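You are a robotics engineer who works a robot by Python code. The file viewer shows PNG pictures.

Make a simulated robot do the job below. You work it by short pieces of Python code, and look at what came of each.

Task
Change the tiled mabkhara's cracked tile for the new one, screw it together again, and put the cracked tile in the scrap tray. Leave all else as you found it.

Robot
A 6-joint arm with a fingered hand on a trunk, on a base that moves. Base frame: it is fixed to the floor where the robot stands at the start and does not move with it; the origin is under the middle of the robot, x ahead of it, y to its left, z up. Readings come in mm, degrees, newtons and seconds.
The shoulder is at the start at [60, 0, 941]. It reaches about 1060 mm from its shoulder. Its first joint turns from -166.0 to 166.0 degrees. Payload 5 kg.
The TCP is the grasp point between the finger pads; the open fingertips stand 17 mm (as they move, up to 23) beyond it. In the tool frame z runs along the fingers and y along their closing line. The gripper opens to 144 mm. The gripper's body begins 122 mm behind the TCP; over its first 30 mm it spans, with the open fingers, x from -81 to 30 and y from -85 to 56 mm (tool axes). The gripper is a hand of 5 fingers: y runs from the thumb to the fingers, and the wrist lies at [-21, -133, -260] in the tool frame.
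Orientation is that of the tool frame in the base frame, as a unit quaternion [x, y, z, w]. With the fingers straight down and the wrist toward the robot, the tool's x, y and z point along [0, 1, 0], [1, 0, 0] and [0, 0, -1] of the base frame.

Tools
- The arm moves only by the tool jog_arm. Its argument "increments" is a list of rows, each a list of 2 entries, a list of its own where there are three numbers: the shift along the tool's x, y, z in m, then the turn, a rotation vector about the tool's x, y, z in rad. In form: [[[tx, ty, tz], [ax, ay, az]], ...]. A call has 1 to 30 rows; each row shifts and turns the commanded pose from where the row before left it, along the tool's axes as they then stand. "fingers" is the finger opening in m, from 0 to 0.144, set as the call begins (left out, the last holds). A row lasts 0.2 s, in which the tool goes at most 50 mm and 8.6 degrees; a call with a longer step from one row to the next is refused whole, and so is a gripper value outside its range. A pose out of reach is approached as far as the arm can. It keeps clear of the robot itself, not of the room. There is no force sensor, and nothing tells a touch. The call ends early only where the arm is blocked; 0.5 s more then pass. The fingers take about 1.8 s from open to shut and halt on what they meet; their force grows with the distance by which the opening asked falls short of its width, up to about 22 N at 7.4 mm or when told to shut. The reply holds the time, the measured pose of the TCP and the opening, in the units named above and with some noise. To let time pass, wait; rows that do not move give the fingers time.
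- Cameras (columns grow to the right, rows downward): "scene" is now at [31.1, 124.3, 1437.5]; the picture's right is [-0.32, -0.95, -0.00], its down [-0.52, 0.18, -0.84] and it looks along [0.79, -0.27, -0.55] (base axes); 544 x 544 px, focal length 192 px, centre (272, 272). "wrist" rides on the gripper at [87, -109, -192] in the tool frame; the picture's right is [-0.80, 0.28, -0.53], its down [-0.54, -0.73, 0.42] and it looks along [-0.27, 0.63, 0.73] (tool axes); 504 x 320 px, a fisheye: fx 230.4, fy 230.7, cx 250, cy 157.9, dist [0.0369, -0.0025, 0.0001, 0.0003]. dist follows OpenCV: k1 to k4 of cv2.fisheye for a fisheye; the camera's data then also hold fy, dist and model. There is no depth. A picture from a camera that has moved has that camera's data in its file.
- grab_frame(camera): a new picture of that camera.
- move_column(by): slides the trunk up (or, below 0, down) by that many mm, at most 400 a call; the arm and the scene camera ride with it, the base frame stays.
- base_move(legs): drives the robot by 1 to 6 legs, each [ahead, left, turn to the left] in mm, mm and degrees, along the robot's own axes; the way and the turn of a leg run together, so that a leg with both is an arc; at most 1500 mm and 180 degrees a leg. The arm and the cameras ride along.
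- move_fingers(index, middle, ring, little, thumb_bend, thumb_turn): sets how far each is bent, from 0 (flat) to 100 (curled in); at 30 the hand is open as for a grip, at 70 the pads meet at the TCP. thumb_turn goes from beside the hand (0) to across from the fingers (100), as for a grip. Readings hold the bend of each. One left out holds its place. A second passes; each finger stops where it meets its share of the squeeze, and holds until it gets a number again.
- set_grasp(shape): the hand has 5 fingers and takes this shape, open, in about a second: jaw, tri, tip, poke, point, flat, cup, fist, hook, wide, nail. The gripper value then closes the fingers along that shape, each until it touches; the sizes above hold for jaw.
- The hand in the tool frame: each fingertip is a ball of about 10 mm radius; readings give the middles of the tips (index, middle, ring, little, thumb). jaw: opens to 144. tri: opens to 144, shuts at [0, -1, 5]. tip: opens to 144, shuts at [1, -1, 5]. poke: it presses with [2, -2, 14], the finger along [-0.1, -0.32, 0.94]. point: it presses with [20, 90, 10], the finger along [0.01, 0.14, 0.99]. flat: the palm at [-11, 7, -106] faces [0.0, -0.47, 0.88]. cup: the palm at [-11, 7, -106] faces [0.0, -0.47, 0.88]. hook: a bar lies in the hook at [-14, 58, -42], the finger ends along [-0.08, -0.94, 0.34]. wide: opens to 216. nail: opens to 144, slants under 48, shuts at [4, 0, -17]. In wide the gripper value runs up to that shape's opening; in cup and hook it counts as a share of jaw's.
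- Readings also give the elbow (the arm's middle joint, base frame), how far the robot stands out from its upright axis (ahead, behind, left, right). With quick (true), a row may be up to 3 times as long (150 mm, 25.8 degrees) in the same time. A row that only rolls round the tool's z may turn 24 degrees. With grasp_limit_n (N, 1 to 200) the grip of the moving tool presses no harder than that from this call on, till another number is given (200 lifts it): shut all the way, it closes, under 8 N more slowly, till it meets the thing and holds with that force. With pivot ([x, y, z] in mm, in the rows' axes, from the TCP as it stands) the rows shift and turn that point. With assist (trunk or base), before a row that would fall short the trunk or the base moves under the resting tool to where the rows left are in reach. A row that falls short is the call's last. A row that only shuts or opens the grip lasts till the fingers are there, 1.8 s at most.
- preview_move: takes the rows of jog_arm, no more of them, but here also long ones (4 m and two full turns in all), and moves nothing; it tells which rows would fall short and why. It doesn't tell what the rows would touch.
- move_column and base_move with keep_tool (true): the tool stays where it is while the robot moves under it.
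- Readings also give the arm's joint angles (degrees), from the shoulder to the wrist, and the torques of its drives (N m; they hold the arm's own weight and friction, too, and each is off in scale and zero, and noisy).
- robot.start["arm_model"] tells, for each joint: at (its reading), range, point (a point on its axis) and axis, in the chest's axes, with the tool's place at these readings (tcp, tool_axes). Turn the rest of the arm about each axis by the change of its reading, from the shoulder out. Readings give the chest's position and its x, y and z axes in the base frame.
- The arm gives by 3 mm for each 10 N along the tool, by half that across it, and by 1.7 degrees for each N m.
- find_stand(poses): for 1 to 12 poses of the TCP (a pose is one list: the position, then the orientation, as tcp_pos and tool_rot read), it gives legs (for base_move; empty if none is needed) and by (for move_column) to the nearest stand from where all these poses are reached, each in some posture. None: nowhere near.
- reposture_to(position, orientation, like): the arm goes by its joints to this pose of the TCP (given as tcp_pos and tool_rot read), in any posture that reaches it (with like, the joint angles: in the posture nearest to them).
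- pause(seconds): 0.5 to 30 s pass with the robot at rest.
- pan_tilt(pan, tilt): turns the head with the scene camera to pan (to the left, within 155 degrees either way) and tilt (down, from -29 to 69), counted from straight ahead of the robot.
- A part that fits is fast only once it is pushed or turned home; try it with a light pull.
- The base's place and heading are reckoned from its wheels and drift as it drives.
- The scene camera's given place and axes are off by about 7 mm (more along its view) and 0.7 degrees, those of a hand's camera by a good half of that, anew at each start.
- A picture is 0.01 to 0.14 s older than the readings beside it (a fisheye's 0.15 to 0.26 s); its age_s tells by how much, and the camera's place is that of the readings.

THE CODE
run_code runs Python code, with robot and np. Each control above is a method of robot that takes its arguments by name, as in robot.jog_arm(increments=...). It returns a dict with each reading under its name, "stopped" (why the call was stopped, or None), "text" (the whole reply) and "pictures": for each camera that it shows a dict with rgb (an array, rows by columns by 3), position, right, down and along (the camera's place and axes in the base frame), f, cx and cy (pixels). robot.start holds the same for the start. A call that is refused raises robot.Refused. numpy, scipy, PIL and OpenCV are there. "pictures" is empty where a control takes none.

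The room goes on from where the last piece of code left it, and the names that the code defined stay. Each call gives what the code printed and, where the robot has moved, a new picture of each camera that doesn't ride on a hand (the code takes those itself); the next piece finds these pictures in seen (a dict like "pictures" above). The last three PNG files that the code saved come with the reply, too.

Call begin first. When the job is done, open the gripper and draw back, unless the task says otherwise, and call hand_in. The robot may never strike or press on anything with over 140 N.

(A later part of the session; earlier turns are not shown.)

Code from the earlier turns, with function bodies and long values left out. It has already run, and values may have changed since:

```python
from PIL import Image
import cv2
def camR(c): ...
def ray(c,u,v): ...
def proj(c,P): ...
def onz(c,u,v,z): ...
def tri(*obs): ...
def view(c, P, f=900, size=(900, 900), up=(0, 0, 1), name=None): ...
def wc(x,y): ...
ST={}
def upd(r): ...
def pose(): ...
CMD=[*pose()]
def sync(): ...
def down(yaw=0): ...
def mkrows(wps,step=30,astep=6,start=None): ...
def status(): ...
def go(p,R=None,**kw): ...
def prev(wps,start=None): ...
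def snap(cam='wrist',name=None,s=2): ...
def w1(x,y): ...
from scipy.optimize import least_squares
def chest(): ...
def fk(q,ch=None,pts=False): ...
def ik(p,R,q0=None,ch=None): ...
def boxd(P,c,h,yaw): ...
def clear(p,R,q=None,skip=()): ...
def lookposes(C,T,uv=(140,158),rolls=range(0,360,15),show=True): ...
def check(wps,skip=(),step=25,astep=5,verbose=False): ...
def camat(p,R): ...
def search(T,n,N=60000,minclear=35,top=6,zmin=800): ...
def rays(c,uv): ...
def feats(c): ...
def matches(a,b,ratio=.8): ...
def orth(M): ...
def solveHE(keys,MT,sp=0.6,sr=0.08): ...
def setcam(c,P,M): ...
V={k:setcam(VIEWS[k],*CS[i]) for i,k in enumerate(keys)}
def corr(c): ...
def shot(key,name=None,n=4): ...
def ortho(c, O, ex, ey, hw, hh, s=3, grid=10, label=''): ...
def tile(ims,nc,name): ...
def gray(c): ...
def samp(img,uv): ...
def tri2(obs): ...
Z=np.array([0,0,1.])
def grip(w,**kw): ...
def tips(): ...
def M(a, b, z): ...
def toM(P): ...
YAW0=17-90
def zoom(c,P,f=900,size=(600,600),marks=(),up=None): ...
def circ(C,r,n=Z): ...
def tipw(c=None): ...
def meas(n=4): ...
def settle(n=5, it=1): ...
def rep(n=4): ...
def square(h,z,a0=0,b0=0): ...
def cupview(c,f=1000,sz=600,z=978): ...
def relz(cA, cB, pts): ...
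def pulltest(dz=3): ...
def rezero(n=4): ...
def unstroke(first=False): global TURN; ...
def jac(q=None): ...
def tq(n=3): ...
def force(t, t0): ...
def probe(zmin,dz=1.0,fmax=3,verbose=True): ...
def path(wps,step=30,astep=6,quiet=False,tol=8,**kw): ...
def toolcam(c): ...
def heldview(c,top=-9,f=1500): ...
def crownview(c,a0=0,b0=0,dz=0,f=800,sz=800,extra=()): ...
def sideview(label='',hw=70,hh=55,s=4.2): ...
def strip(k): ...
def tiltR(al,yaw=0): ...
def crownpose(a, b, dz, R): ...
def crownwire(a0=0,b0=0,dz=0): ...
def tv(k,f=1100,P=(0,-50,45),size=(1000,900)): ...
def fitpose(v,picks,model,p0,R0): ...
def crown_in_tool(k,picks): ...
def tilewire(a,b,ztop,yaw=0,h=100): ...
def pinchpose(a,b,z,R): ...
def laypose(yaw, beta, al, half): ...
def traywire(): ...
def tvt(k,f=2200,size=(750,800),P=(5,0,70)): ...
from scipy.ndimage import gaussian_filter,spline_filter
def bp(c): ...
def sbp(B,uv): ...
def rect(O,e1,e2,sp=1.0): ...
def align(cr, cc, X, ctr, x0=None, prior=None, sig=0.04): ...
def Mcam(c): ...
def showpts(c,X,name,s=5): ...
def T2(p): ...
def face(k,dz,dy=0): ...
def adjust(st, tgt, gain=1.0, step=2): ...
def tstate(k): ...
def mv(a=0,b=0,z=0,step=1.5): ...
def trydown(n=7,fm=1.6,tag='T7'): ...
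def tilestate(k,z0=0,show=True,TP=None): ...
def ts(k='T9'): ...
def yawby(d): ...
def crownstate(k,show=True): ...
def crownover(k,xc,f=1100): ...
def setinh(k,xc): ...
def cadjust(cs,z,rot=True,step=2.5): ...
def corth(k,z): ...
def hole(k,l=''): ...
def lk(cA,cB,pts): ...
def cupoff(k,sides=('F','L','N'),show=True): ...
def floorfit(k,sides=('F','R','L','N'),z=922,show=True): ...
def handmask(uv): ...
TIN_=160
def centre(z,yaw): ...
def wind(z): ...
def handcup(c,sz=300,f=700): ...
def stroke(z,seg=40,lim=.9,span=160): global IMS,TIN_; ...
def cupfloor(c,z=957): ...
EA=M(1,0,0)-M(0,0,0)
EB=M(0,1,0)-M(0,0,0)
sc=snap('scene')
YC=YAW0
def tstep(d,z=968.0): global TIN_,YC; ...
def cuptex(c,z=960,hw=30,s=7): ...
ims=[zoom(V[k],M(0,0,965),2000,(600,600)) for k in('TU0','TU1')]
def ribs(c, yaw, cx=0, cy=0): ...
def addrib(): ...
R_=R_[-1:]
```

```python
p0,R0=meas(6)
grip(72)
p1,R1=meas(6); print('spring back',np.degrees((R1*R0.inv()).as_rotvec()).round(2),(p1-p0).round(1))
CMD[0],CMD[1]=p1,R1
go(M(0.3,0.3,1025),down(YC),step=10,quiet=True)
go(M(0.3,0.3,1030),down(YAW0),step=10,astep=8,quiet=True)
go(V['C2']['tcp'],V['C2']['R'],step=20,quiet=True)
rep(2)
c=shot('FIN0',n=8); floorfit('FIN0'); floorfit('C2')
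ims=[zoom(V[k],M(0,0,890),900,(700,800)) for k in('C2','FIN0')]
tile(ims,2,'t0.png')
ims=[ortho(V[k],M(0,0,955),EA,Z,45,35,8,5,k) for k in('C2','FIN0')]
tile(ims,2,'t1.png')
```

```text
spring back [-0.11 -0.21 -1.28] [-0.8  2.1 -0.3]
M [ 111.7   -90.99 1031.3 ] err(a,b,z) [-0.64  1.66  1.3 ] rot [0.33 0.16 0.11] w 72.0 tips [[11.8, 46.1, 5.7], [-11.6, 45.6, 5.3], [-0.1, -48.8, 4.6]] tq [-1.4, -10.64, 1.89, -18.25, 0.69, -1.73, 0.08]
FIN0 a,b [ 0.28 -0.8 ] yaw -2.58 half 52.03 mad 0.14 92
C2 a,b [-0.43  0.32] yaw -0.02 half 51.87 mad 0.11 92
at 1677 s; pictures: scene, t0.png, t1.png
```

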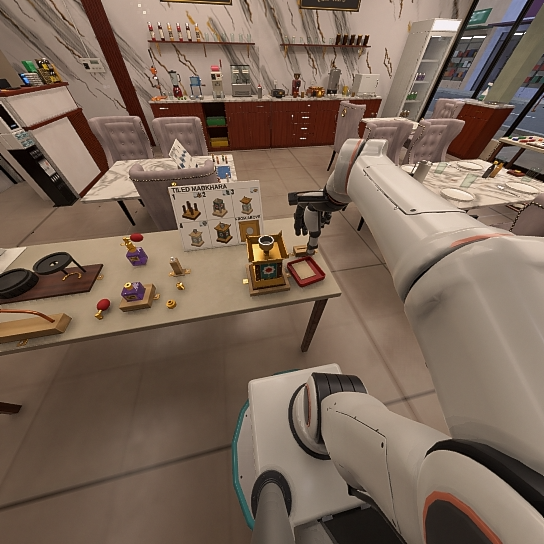

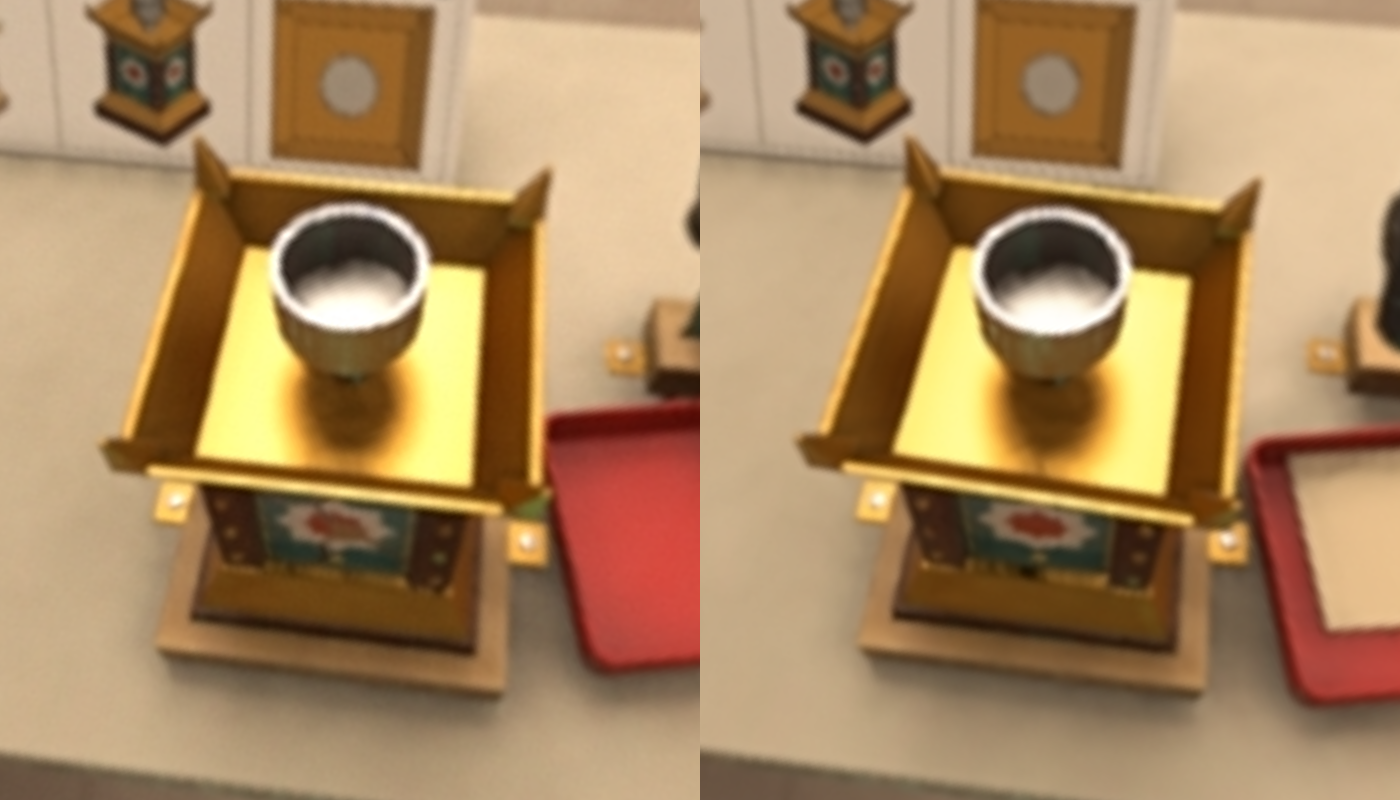

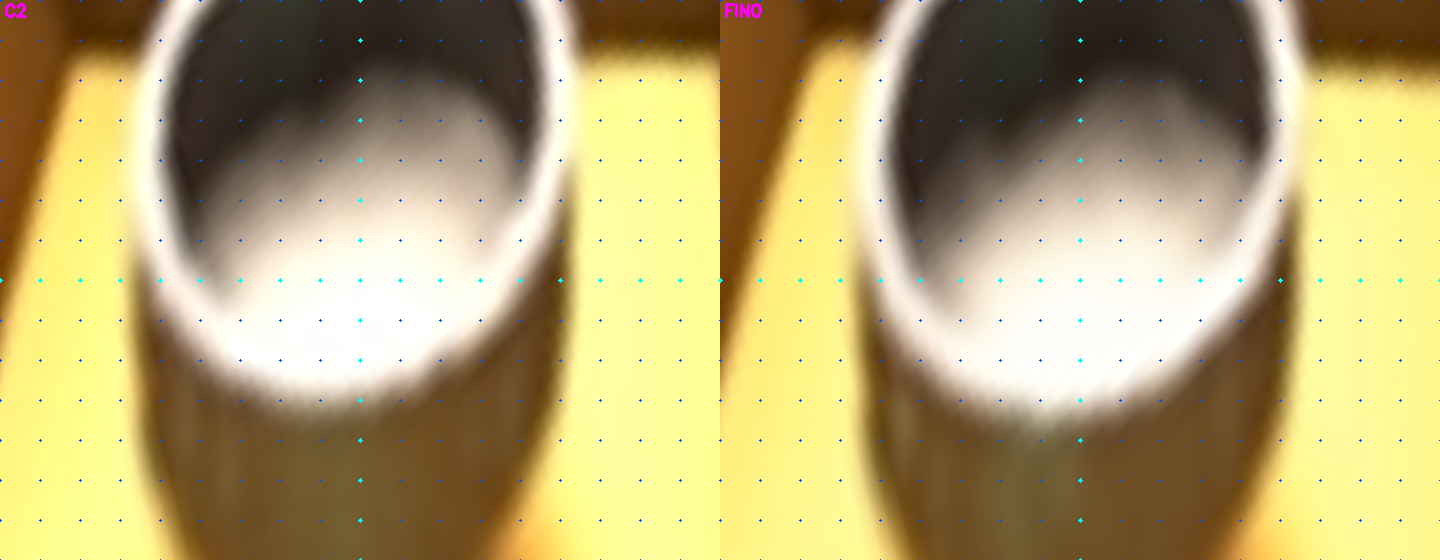

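```python
ims=[ortho(V[k],M(130,0,775),EA,EB,110,110,3,10,k) for k in('C2','FIN0')]
ims+=[ortho(V[k],M(0,-45,785),EA,EB,110,55,3,10,k) for k in('C2','FIN0')]
W=ims[0].shape[1]
Image.fromarray(np.vstack([np.hstack(ims[:2]),np.hstack(ims[2:])])).save('t1.png')
def edgeyaw(k,b0,z,aa=(-55,55),w=4):
    c=V[k];g=gaussian_filter(np.log(c['rgb'].astype(float)+12).mean(2),.6);ys=[];A=np.arange(*aa,2.)
    for a in A:
        r=np.arange(b0-w,b0+w,.1);P=np.array([[M(a+da,x,z) for x in r] for da in(-1,0,1)]);I=samp(g,proj(c,P)).mean(0)
        ys.append(r[np.abs(np.gradient(gaussian_filter(I,5))).argmax()])
    s=least_squares(lambda x:x[0]+x[1]*A-np.array(ys),[b0,0],loss='cauchy',f_scale=.3)
    return round(s.x[0],2),round(np.degrees(s.x[1]),2),round(np.median(np.abs(s.fun)),2)
for k in('C2','F0','FIN0'): print(k,'body',edgeyaw(k,-70,785),'jig',edgeyaw(k,-85,785))
```

```text
C2 body (np.float64(-70.9), np.float64(0.05), np.float64(0.09)) jig (np.float64(-86.19), np.float64(0.04), np.float64(0.07))
F0 body (np.float64(-70.71), np.float64(0.02), np.float64(0.12)) jig (np.float64(-86.19), np.float64(0.04), np.float64(0.07))
FIN0 body (np.float64(-71.56), np.float64(-0.09), np.float64(0.11)) jig (np.float64(-86.83), np.float64(0.06), np.float64(0.09))
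at 1677 s; pictures: t1.png
```

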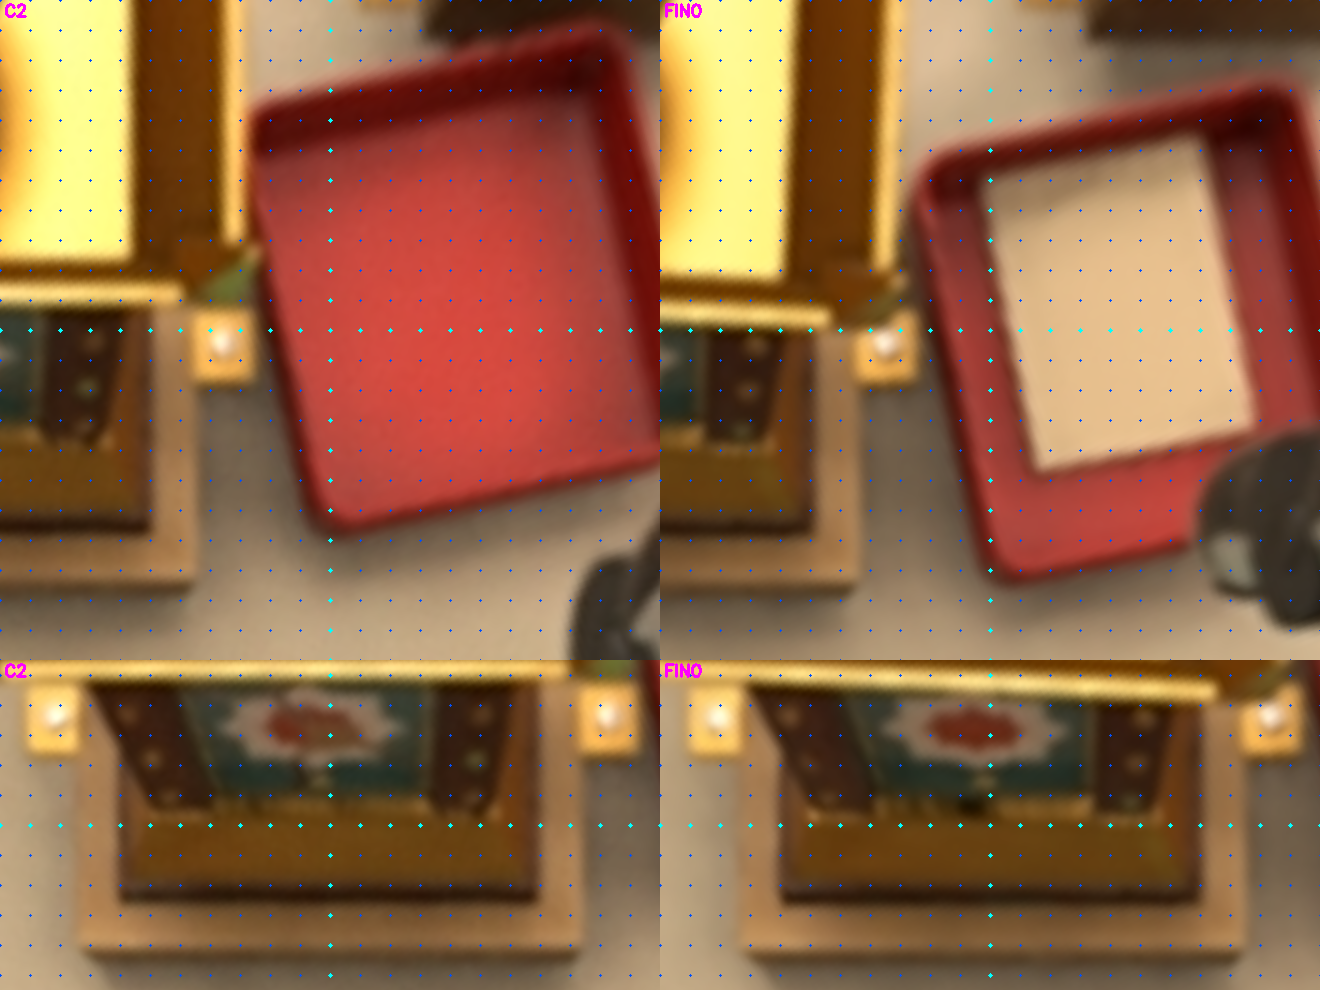

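```python
go(M(0.3,0.3,1030),down(YAW0),step=20,quiet=True)
go(M(0.3,0.3,1020),down(YAW0-80),step=10,astep=8,quiet=True)
p,R=meas(4);CMD[0],CMD[1]=p,R
go(M(0.3,0.3,990),down(YAW0-80),step=8,quiet=True)
go(M(0.3,0.3,968.5),down(YAW0-80),step=5,quiet=True)
centre(968.5,YAW0-80)
rep(3)
grip(0); rep(3)
YC=YAW0-80
def qstep(d,z=968.3,n=2):
    global YC,TIN_
    YC-=d;TIN_+=d
    go(M(0.3,0.3,z),down(YC),step=2,astep=3,quiet=True)
    p,R=meas(n); lag=np.degrees((R*CMD[1].inv()).as_rotvec())
    shot('tmp'); x=floorfit('tmp',show=False)
    print(TIN_,round(YC-YAW0),toM(p).round(1),'lag',lag.round(2),'crown',x[:2].round(1),round(np.degrees(x[2]),2),'j7',ST['joint torques'][-1])
    return lag[2],np.degrees(x[2])
for i in range(15): qstep(-10)
```

```text
M [  0.29  -0.04 968.43] err(a,b,z) [-0.01 -0.03 -0.03] rot [0. 0. 0.] w 72.0 tips [[11.8, 46.1, 5.7], [-11.6, 45.6, 5.3], [-0.1, -48.8, 4.6]] tq [-1.41, -22.51, 1.99, -15.61, -2.19, -0.67, 0.08]
M [ -0.37  -0.26 968.2 ] err(a,b,z) [-0.67 -0.25 -0.27] rot [-0.16 -0.04  0.  ] w 45.5 tips [[12.0, 30.8, 4.2], [-11.6, 30.3, 4.9], [0.1, -36.0, 4.0]] tq [-0.72, -22.67, 1.95, -15.61, -2.51, -0.67, 0.08]
1584.5 -70 [  0.6  -2.5 967.9] lag [ 0.1   0.33 -1.  ] crown [ 0.8 -0.3] -1.75 j7 -0.14
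1574.5 -60 [ -0.1  -1.3 968.6] lag [ 0.06  0.47 -1.16] crown [-0.5 -0.6] -1.15 j7 -0.22
1564.5 -50 [ -0.5  -0.9 968.6] lag [-0.23  0.43 -1.08] crown [ 0.9 -0.9] -1.19 j7 -0.29
1554.5 -40 [  0.1   1.1 967.7] lag [-0.2   0.16 -0.9 ] crown [-0.2 -0.6] -1.19 j7 -0.31
1544.5 -30 [  0.4   1.1 967.7] lag [-0.23  0.03 -1.14] crown [-0.7 -0.6] -1.15 j7 -0.32
1534.5 -20 [  0.3   1.4 967.7] lag [-0.34  0.01 -0.78] crown [-0.  -1.1] -1.23 j7 -0.3
1524.5 -10 [  0.7   2.1 967.8] lag [-0.34 -0.02 -0.69] crown [-0.  -0.1] -1.07 j7 -0.19
1514.5 0 [  0.9   2.2 967.9] lag [-0.24  0.08 -0.45] crown [-0.2  0.8] -1.06 j7 -0.18
1504.5 10 [  0.4   2.3 967.8] lag [-0.17 -0.28 -0.65] crown [0.6 0. ] -0.84 j7 -0.06
1494.5 20 [  0.4   2.5 967.9] lag [-0.18  0.18 -0.38] crown [-1.1  1.6] -0.78 j7 -0.06
1484.5 30 [  1.2   1.5 968.7] lag [-0.41  0.07 -0.48] crown [-1.4  0.2] -0.49 j7 -0.02
1474.5 40 [  1.1   1.6 968.8] lag [-0.41  0.04 -0.44] crown [-0.9 -0.6] -0.66 j7 0.05
1464.5 50 [  1.1   1.5 968.7] lag [-0.03 -0.16 -0.26] crown [-0.3  0.2] -0.32 j7 0.1
1454.5 60 [  0.9   1.2 968.9] lag [-0.38 -0.08 -0.49] crown [ 0.1 -0.4] -0.16 j7 0.15
1444.5 70 [  0.8   1.6 968.9] lag [-0.04  0.04 -0.24] crown [ 0.6 -1.8] -0.29 j7 0.02
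at 1734 s; pictures: scene
```

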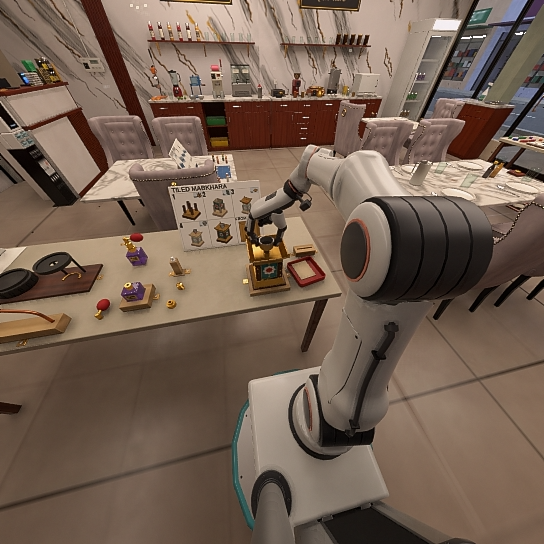

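```python
grip(72)
p,R=meas(4);CMD[0],CMD[1]=p,R
go(M(0.3,0.3,1025),down(YC),step=10,quiet=True)
go(M(0.3,0.3,1030),down(YAW0),step=10,astep=8,quiet=True)
go(V['C2']['tcp'],V['C2']['R'],step=20,quiet=True)
c=shot('FIN1',n=8); floorfit('FIN1')
for k in('C2','FIN0','FIN1'): print(k,'body',edgeyaw(k,-70,785),'jig',edgeyaw(k,-85,785))
ims=[zoom(V[k],M(0,0,890),900,(700,800)) for k in('C2','FIN1')]
tile(ims,2,'t0.png')
ims=[ortho(V[k],M(0,0,945),EA,EB,100,100,4,10,k) for k in('FIN1',)]
tile(ims,1,'t1.png')
```

```text
FIN1 a,b [ 0.1  -1.54] yaw -0.75 half 51.85 mad 0.12 92
C2 body (np.float64(-70.9), np.float64(0.05), np.float64(0.09)) jig (np.float64(-86.19), np.float64(0.04), np.float64(0.07))
FIN0 body (np.float64(-71.56), np.float64(-0.09), np.float64(0.11)) jig (np.float64(-86.83), np.float64(0.06), np.float64(0.09))
FIN1 body (np.float64(-71.98), np.float64(0.21), np.float64(0.13)) jig (np.float64(-87.21), np.float64(0.11), np.float64(0.08))
at 1745 s; pictures: scene, t0.png, t1.png
```

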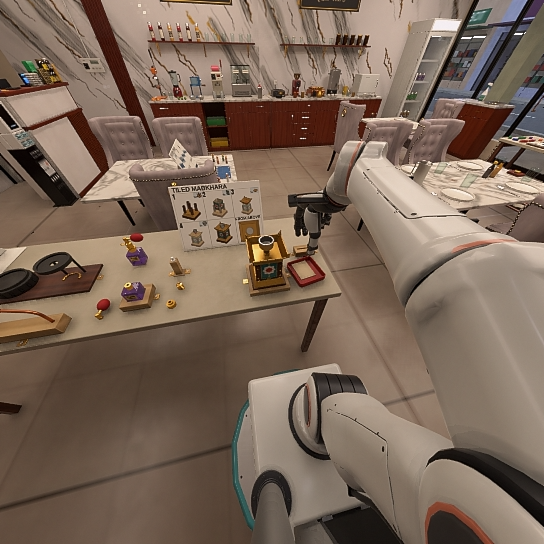

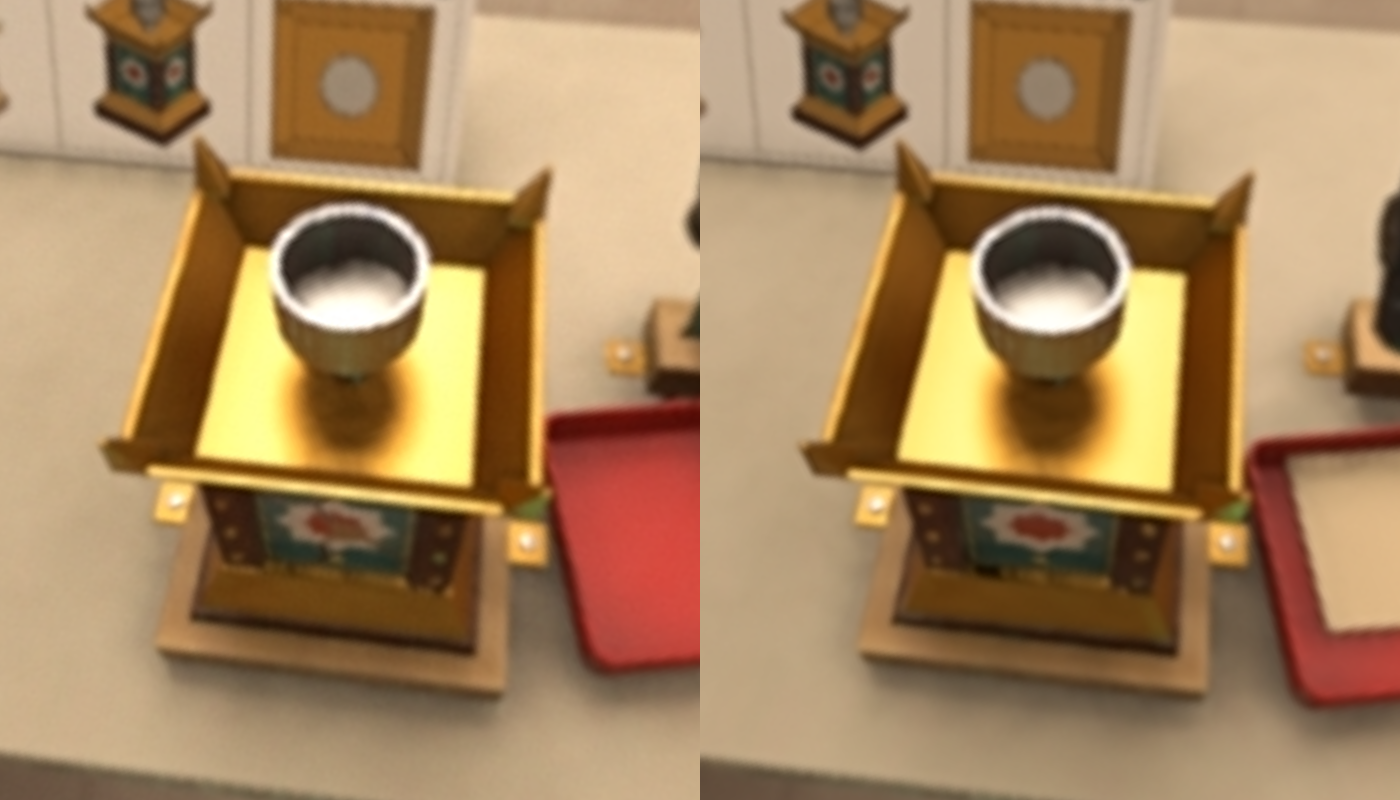

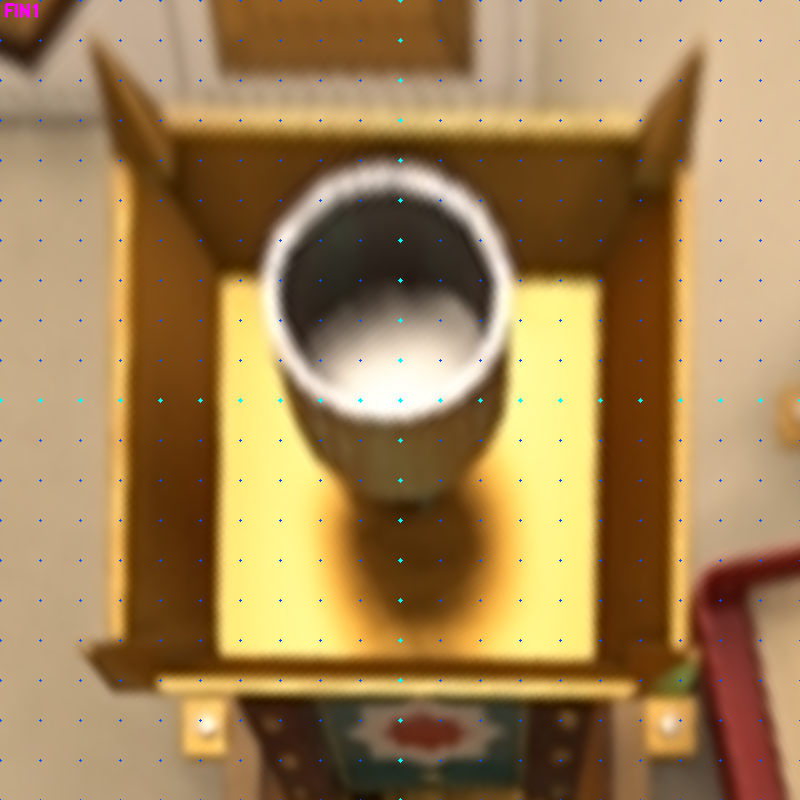

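```python
meas(2);print(ST['ft'].round(0))
go(M(50,-146,1020),down(YAW0+15),step=20,quiet=True)
p,R=meas(4);CMD[0],CMD[1]=p,R
go(M(50,-146,980),down(YAW0+15),step=10,quiet=True)
go(M(50,-144,947),down(YAW0+15),step=6,quiet=True)
rep(3)
c=shot('PU0'); floorfit('PU0')
tile([zoom(c,M(30,-60,945),700,(700,700),[square(72,945),square(51,922)])],1,'t0.png')
sc=snap('scene')
Image.fromarray(zoom(sc,M(30,-60,945),1000,(600,600))).save('t1.png')
```

```text
[[ 13.  46.   5.]
 [-12.  47.   5.]
 [-35. -10. -79.]
 [-51. -12. -88.]
 [  0. -49.   4.]]
STOPPED time_s: 1747.4
tcp_pos: [602.9, 61.0, 1022.7]
tool_rot: [0.973, 0.23, 0.0, 0.002]
width: 72.7
shape: tri
bend: [50.0, 50.0, 95.0, 96.0, 50.0, 100.0]
fingertips: [[12.9, 46.0, 4.6], [-12.2, 46.6, 5.2], [-35.2, -10.4, -78.6], [-51.0, -11.8, -88.1], [0.3, -48.7, 3.8]]
joint angles: [12.7, -30.3, 0.0, 124.3, 1.1, 61.3, -46.4]
joint torques: [-0.91, -7.61, 1.92, -18.29, 1.19, -1.36, 0.04]
elbow: [499.3, 585.3, 1271.4]
out of reach, approached as far as the arm can: row 4 (row 4: the arm would meet the robot's body; short by 9.0 mm and 2.0 degrees)
joints allow a turn about the tool's z of: [0.0, -90.0]
trunk travel left (down, up): [-353.0, 237.0]
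robot x, y, heading: [493.5, 497.7, -74.0]
stands out: [547.0, 319.0, 319.0, 319.0]
chest position: [492.4, 497.7, 947.1]
chest axes: [[0.2752, -0.9614, -0.0001], [0.9614, 0.2752, -0.0004], [0.0004, 0.0, 1.0]]
head pan, tilt: [-10.1, 48.0]
Traceback (most recent call last):
  File "code136", line 2, in <module>
    go(M(50,-146,1020),down(YAW0+15),step=20,quiet=True)
    ~~^^^^^^^^^^^^^^^^^^^^^^^^^^^^^^^^^^^^^^^^^^^^^^^^^^
  File "code3", line 37, in go
    def go(p,R=None,**kw): return path([(p,R)],**kw)
                                  ~~~~^^^^^^^^^^^^^^
  File "code36", line 7, in path
    print('STOPPED',r['text']); sync(); raise RuntimeError('stopped')
                                        ^^^^^^^^^^^^^^^^^^^^^^^^^^^^^
RuntimeError: stopped
at 1747 s; pictures: scene
```

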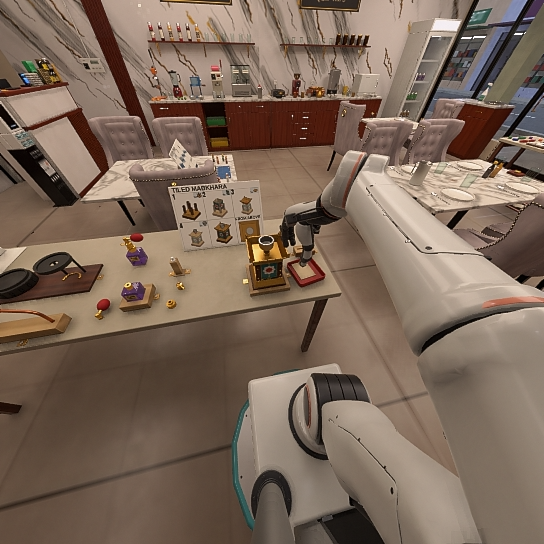

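```python
p,R=meas(4);CMD[0],CMD[1]=p,R
wps=[(M(20,-50,1035),down(YAW0)),(M(-60,-30,1035),down(YAW0-45)),(M(-142,-44,1030),down(YAW0-80)),(M(-142,-44,947),down(YAW0-80)),(M(-125,-44,947),down(YAW0-80))]
print(prev(wps))
```

```text
every row is in reach
fingertips at the last pose, as now bent (base frame): [[779.0, 5.0, 942.0], [768.0, 26.0, 942.0], [808.0, 73.0, 1026.0], [802.0, 88.0, 1035.0], [858.0, 59.0, 943.0]]
{'stopped': None, 'text': 'every row is in reach\nfingertips at the last pose, as now bent (base frame): [[779.0, 5.0, 942.0], [768.0, 26.0, 942.0], [808.0, 73.0, 1026.0], [802.0, 88.0, 1035.0], [858.0, 59.0, 943.0]]', 'every row is in reach': '', 'fingertips at the last pose, as now bent (base frame)': [[779.0, 5.0, 942.0], [768.0, 26.0, 942.0], [808.0, 73.0, 1026.0], [802.0, 88.0, 1035.0], [858.0, 59.0, 943.0]], 'pictures': {}}
at 1749 s; pictures: scene
```

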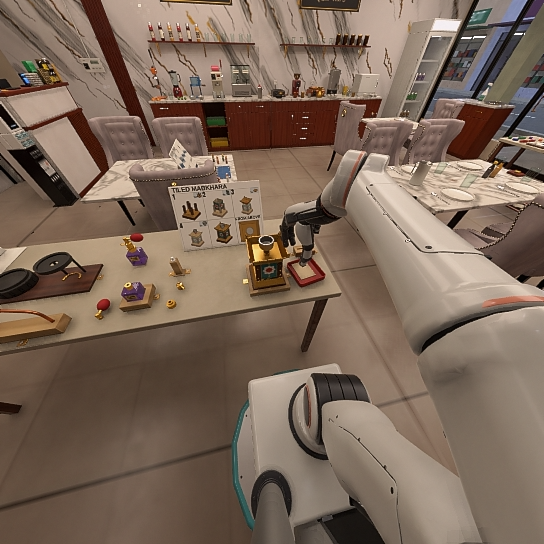

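```python
path(wps[:3],step=20,astep=7,quiet=True)
p,R=meas(4);CMD[0],CMD[1]=p,R
go(M(-144,-44,985),down(YAW0-80),step=10,quiet=True)
go(M(-142,-44,947),down(YAW0-80),step=6,quiet=True)
rep(3)
c=shot('PU0'); floorfit('PU0')
tile([zoom(c,M(-50,-30,945),700,(700,700),[square(72,945),square(51,922)])],1,'t0.png')
sc=snap('scene')
Image.fromarray(zoom(sc,M(-50,-30,945),1000,(600,600))).save('t1.png')
```

```text
M [-141.85  -45.05  948.  ] err(a,b,z) [ 0.15 -1.05  1.  ] rot [ 0.16  0.04 -0.09] w 72.7 tips [[12.9, 46.0, 4.6], [-11.3, 45.6, 4.4], [0.3, -48.7, 3.8]] tq [-1.37, -23.96, 1.93, -14.8, -2.03, -0.38, 0.08]
PU0 a,b [ 2.2  -1.23] yaw -0.76 half 51.45 mad 0.24 59
at 1761 s; pictures: scene, t0.png, t1.png
```

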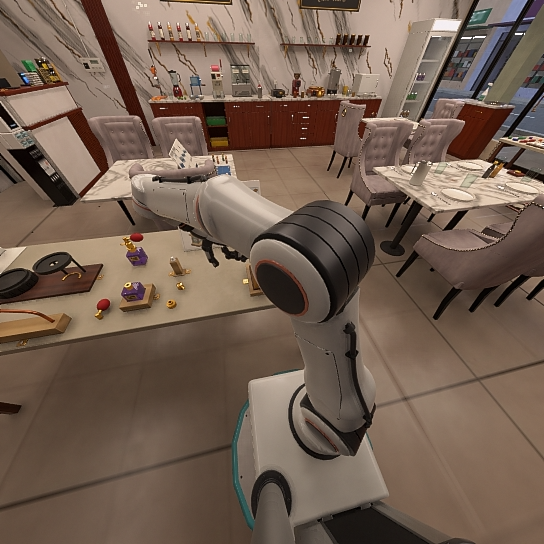

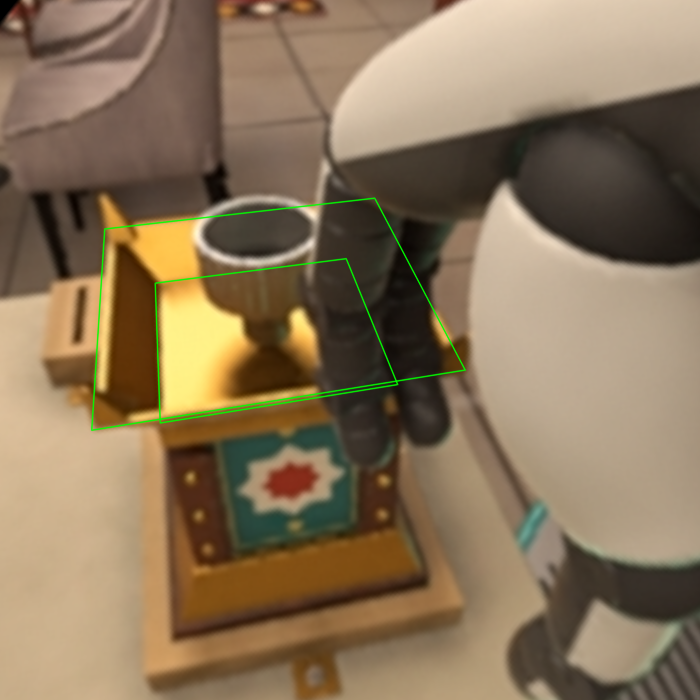

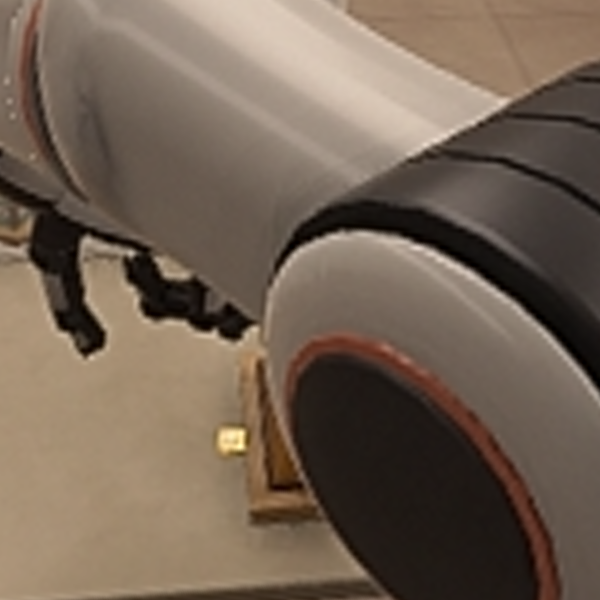

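```python
def edgefit(k,P0,t,n,ss,w=5):
    c=V[k];g=gaussian_filter(np.log(c['rgb'].astype(float)+12).mean(2),.6);ys=[];A=np.array(ss,float);P0=np.array(P0,float);t=np.array([*t,0.]);n=np.array([*n,0.])
    for s in A:
        r=np.arange(-w,w,.1);P=np.array([[M(*(P0+t*(s+ds)+n*x)) for x in r] for ds in(-1,0,1)]);I=samp(g,proj(c,P)).mean(0)
        ys.append(r[np.abs(np.gradient(gaussian_filter(I,5))).argmax()])
    s=least_squares(lambda x:x[0]+x[1]*A-np.array(ys),[0,0],loss='cauchy',f_scale=.3)
    return float(round(s.x[0],2)),float(round(np.degrees(s.x[1]),2)),float(round(np.median(np.abs(s.fun)),2))
def cy(k): return edgefit(k,(0,51.3,922),(1,0),(0,1),np.arange(-40,44,2))
print(cy('PU0'))
y0=cy('PU0')[1]
AP=-142
for a in [-138,-135.5,-134,-132.7,-131.4,-130.1,-128.8,-127.5,-126.2]:
    go(M(a,-44,947),down(YAW0-80),step=1.5,quiet=True);AP=a
    p,R=meas(2);shot('PU1',n=6);e=cy('PU1');print(a,toM(p).round(1),e,ST['joint torques'])
    if e[1]-y0>1.9: break
tile([zoom(V['PU1'],M(-50,-30,945),700,(700,700),[square(72,945),square(51,922)])],1,'t0.png')
```

```text
(-1.05, -0.58, 0.14)
-138 [-137.1  -44.6  949. ] (-1.3, 0.71, 0.1) [0.65, -22.24, 1.92, -13.7, -2.53, -0.5, 0.11]
-135.5 [-134.8  -45.1  948. ] (-0.59, 2.67, 0.15) [0.77, -22.13, 2.03, -13.53, -2.57, -0.65, 0.08]
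at 1766 s; pictures: scene, t0.png
```

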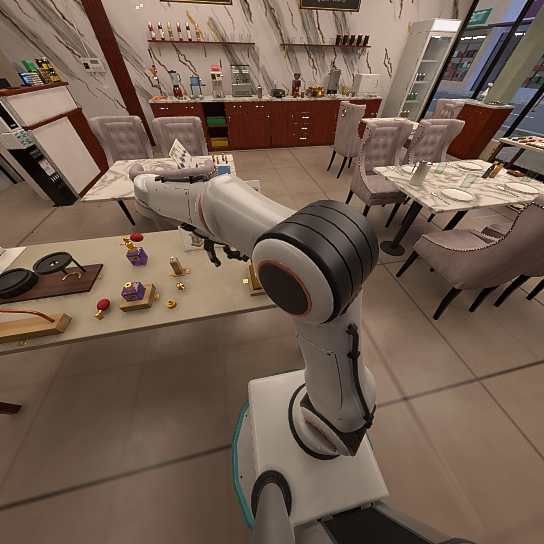

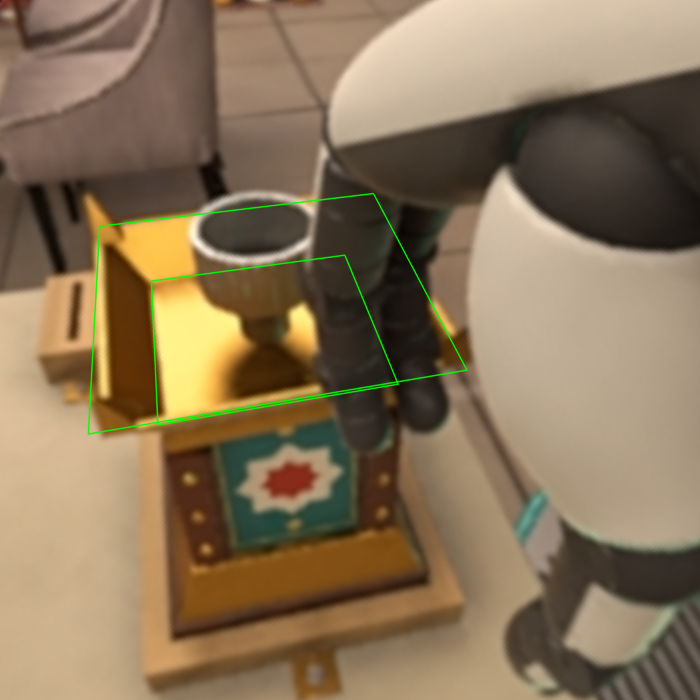

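```python
go(M(-152,-44,947),down(YAW0-80),step=4,quiet=True)
go(M(-150,-44,1030),down(YAW0-80),step=12,quiet=True)
path([(M(-60,-30,1035),down(YAW0-45)),(M(20,-50,1035),down(YAW0)),(V['C2']['tcp'],V['C2']['R'])],step=20,astep=7,quiet=True)
c=shot('FIN2',n=8); floorfit('FIN2')
for k in('FIN2',): print(k,'body',edgeyaw(k,-70,785),'jig',edgeyaw(k,-85,785))
ims=[zoom(V[k],M(0,0,890),900,(700,800)) for k in('C2','FIN2')]
tile(ims,2,'t0.png')
```

```text
FIN2 a,b [-0.83  0.44] yaw 2.68 half 51.93 mad 0.09 92
FIN2 body (np.float64(-70.22), np.float64(0.23), np.float64(0.11)) jig (np.float64(-85.49), np.float64(0.06), np.float64(0.05))
at 1775 s; pictures: scene, t0.png
```

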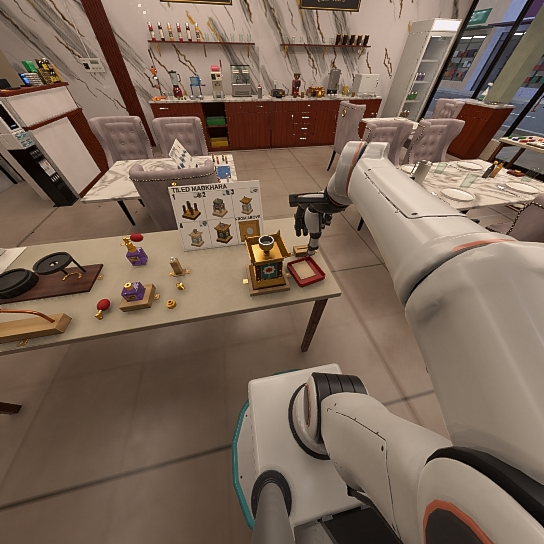

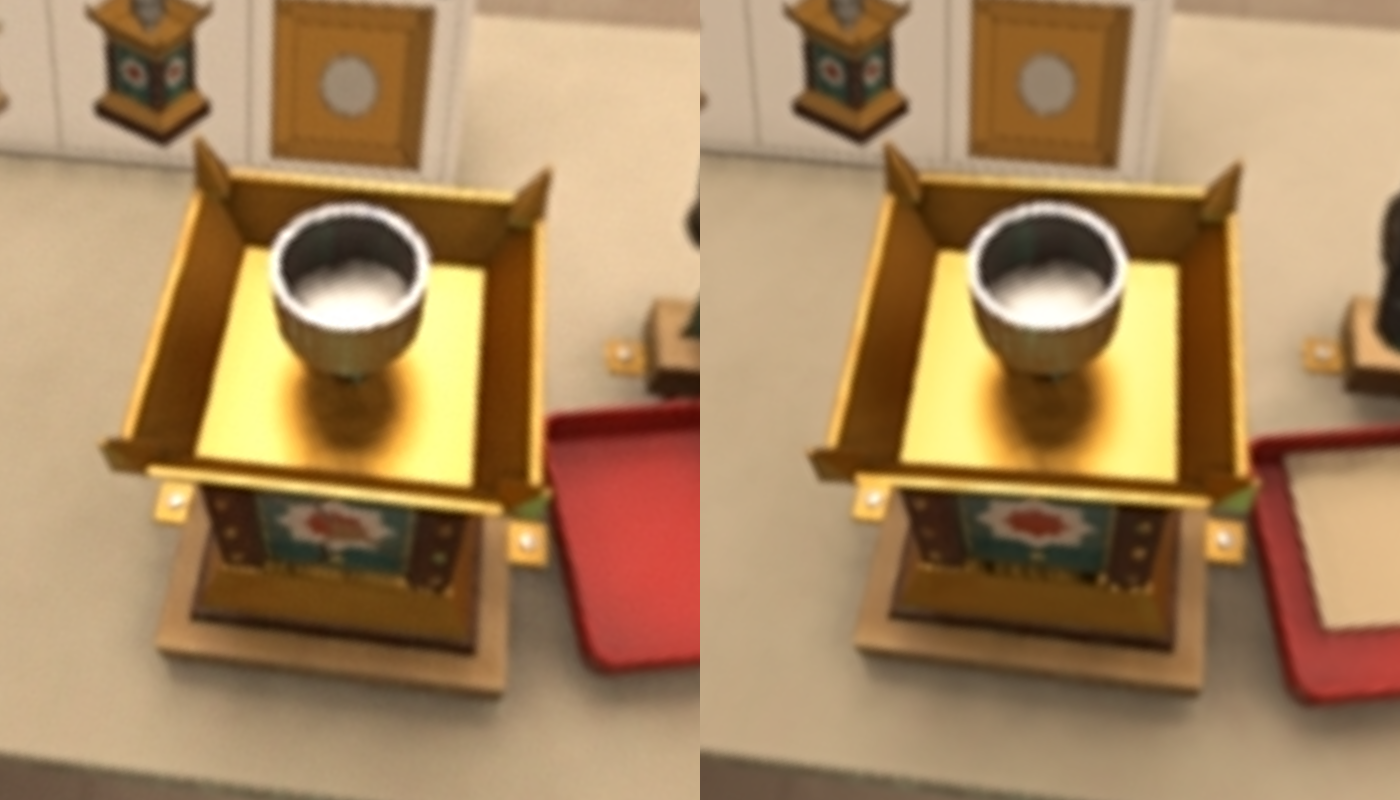

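```python
go(M(0.3,0.3,1030),down(YAW0),step=20,quiet=True)
go(M(0.3,0.3,1020),down(YAW0+80),step=10,astep=8,quiet=True)
p,R=meas(4);CMD[0],CMD[1]=p,R
go(M(0.3,0.3,990),down(YAW0+80),step=8,quiet=True)
go(M(0.3,0.3,968.5),down(YAW0+80),step=5,quiet=True)
centre(968.5,YAW0+80)
rep(3)
grip(0); rep(3)
YC=YAW0+80
for i in range(12):
    l,y=qstep(10,n=3)
    if l>1.1: break
```

```text
M [ -0.43   1.95 968.4 ] err(a,b,z) [-0.73  1.65 -0.1 ] rot [ 0.01 -0.16  0.38] w 72.9 tips [[12.9, 46.0, 4.6], [-11.8, 47.1, 4.6], [0.3, -48.7, 3.8]] tq [-1.29, -24.05, 1.92, -15.72, 2.4, 1.17, 0.08]
M [  0.02   1.82 968.3 ] err(a,b,z) [-0.28  1.52 -0.2 ] rot [ 0.01 -0.16  0.38] w 44.5 tips [[13.6, 31.0, 5.3], [-12.4, 31.1, 4.9], [0.0, -35.2, 3.9]] tq [-2.18, -24.21, 1.94, -16.0, 2.87, 1.33, 0.04]
1454.5 70 [ -1.3   1.2 967.7] lag [ 0.32 -0.01  0.35] crown [ 1.5 -0.6] 3.11 j7 0.17
1464.5 60 [ -1.1   1.3 967.8] lag [-0.02 -0.16  0.25] crown [0.  0.2] 2.63 j7 0.18
1474.5 50 [ -1.1   1.1 967.8] lag [ 0.22 -0.13  0.57] crown [-0.2 -1.5] 2.53 j7 0.2
1484.5 40 [ -1.4   1.  967.8] lag [ 0.21 -0.15  0.74] crown [0. 0.] 2.15 j7 0.31
1494.5 30 [ -1.1   1.1 967.9] lag [-0.01 -0.26  0.75] crown [ 0.7 -0.4] 2.05 j7 0.44
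1504.5 20 [ -1.    1.2 967.7] lag [-0.15  0.07  0.81] crown [ 0.1 -0.9] 1.96 j7 0.42
1514.5 10 [ -1.4   1.  967.7] lag [ 0.17 -0.23  0.89] crown [ 1.3 -0.2] 1.75 j7 0.47
1524.5 0 [ -1.7   1.2 967.7] lag [ 0.   -0.27  0.91] crown [0.1 0.3] 1.56 j7 0.56
1534.5 -10 [ -0.8   0.5 966.7] lag [ 0.25 -0.33  0.91] crown [-0.7  0.1] 1.37 j7 0.53
1544.5 -20 [ -0.6   0.7 966.5] lag [ 0.1  -0.46  0.94] crown [ 1.7 -0.6] 1.16 j7 0.39
1554.5 -30 [ -1.2   1.8 966.7] lag [-0.04 -0.34  1.18] crown [0.9 0.3] 0.37 j7 0.44
at 1831 s; pictures: scene
```

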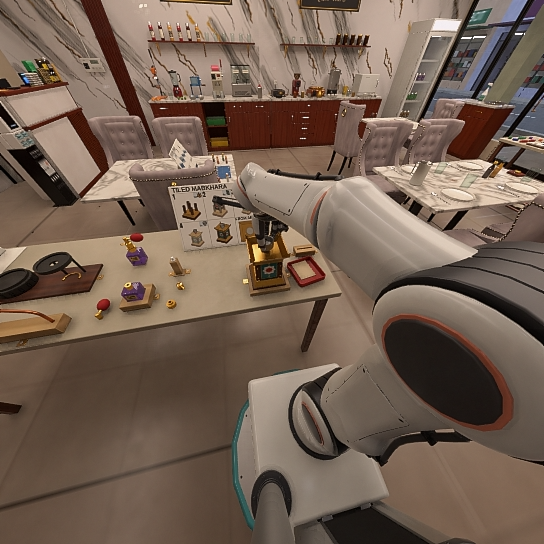

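```python
R_=[];addrib()
for i in range(7):
    l,y=qstep(5,n=4);addrib()
    if l>1.6 or y<-0.8: break
Image.fromarray(np.vstack(R_)).save('t1.png')
```

```text
1559.5 -35 [ -1.4   2.1 966.6] lag [-0.07 -0.25  1.15] crown [-0.7 -0.2] 0.23 j7 0.53
1564.5 -40 [ -1.1   1.9 966.7] lag [ 0.09 -0.14  1.32] crown [ 0.1 -0.9] 0.32 j7 0.39
1569.5 -45 [ -1.3   1.7 966.9] lag [-0.11  0.03  1.18] crown [ 0.2 -0.6] 0.24 j7 0.46
1574.5 -50 [ -1.    1.4 966.9] lag [-0.17 -0.19  1.31] crown [-0.2 -0.6] 0.33 j7 0.49
1579.5 -55 [ -0.8   1.7 966.8] lag [-0.18 -0.18  1.38] crown [0.8 0.4] 0.19 j7 0.63
1584.5 -60 [ -0.8   2.  966.8] lag [0.04 0.11 1.27] crown [0.7 0. ] 0.13 j7 0.71
1589.5 -65 [ -1.    2.2 966.7] lag [-0.12  0.02  1.46] crown [-0.3  1.1] 0.13 j7 0.71
at 1859 s; pictures: scene, t1.png
```

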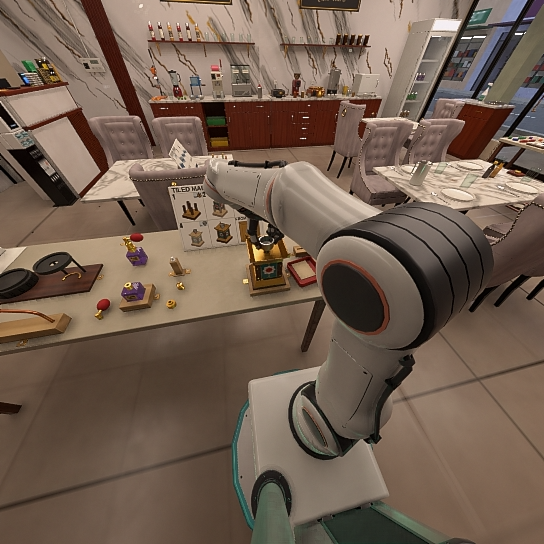

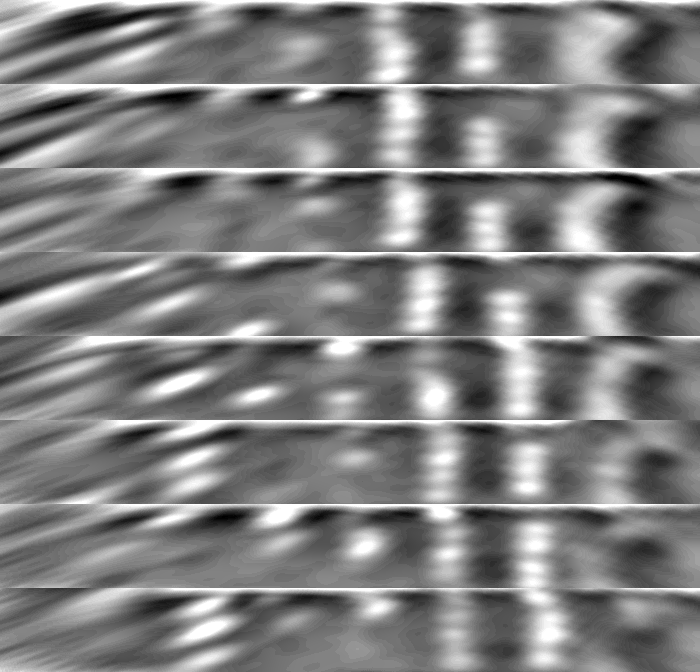

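```python
qstep(6,n=4)
p0,R0=meas(6)
grip(72)
p1,R1=meas(6); print('spring back',np.degrees((R1*R0.inv()).as_rotvec()).round(2),(p1-p0).round(1))
CMD[0],CMD[1]=p1,R1
go(M(0.3,0.3,1025),down(YC),step=10,quiet=True)
go(M(0.3,0.3,1030),down(YAW0),step=10,astep=8,quiet=True)
go(V['C2']['tcp'],V['C2']['R'],step=20,quiet=True)
c=shot('FIN3',n=8); floorfit('FIN3')
for k in('FIN3',): print(k,'body',edgeyaw(k,-70,785),'jig',edgeyaw(k,-85,785))
ims=[zoom(V[k],M(0,0,890),900,(700,800)) for k in('C2','FIN3')]
tile(ims,2,'t0.png')
# rim circle height relative to the crown floor
def rimz(k):
    c=V[k];x=floorfit(k,show=False);g=gaussian_filter(c['rgb'].astype(float).mean(2),.5)
    best=[]
    th=np.linspace(0,2*np.pi,90,endpoint=False)
    for z in np.arange(974,982,.1):
        P=np.array([M(x[0]+25.3*np.cos(t),x[1]+25.3*np.sin(t),z) for t in th])
        best.append((samp(np.log(g+10),proj(c,P)).mean(),z))
    return round(max(best)[1],1)
print({k:rimz(k) for k in('C2','FIN0','FIN1','FIN2','FIN3')})
```

```text
1595.5 -71 [ -1.1   2.1 966.7] lag [ 0.15 -0.21  1.64] crown [-0.   0.7] 0.02 j7 0.49
spring back [ 0.1  -0.05 -1.08] [0.8 1.8 1. ]
FIN3 a,b [0.39 0.05] yaw 0.06 half 51.8 mad 0.1 92
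FIN3 body (np.float64(-70.69), np.float64(-0.05), np.float64(0.09)) jig (np.float64(-86.01), np.float64(0.09), np.float64(0.06))
{'C2': np.float64(978.5), 'FIN0': np.float64(979.1), 'FIN1': np.float64(978.8), 'FIN2': np.float64(978.8), 'FIN3': np.float64(978.7)}
at 1876 s; pictures: scene, t0.png
```

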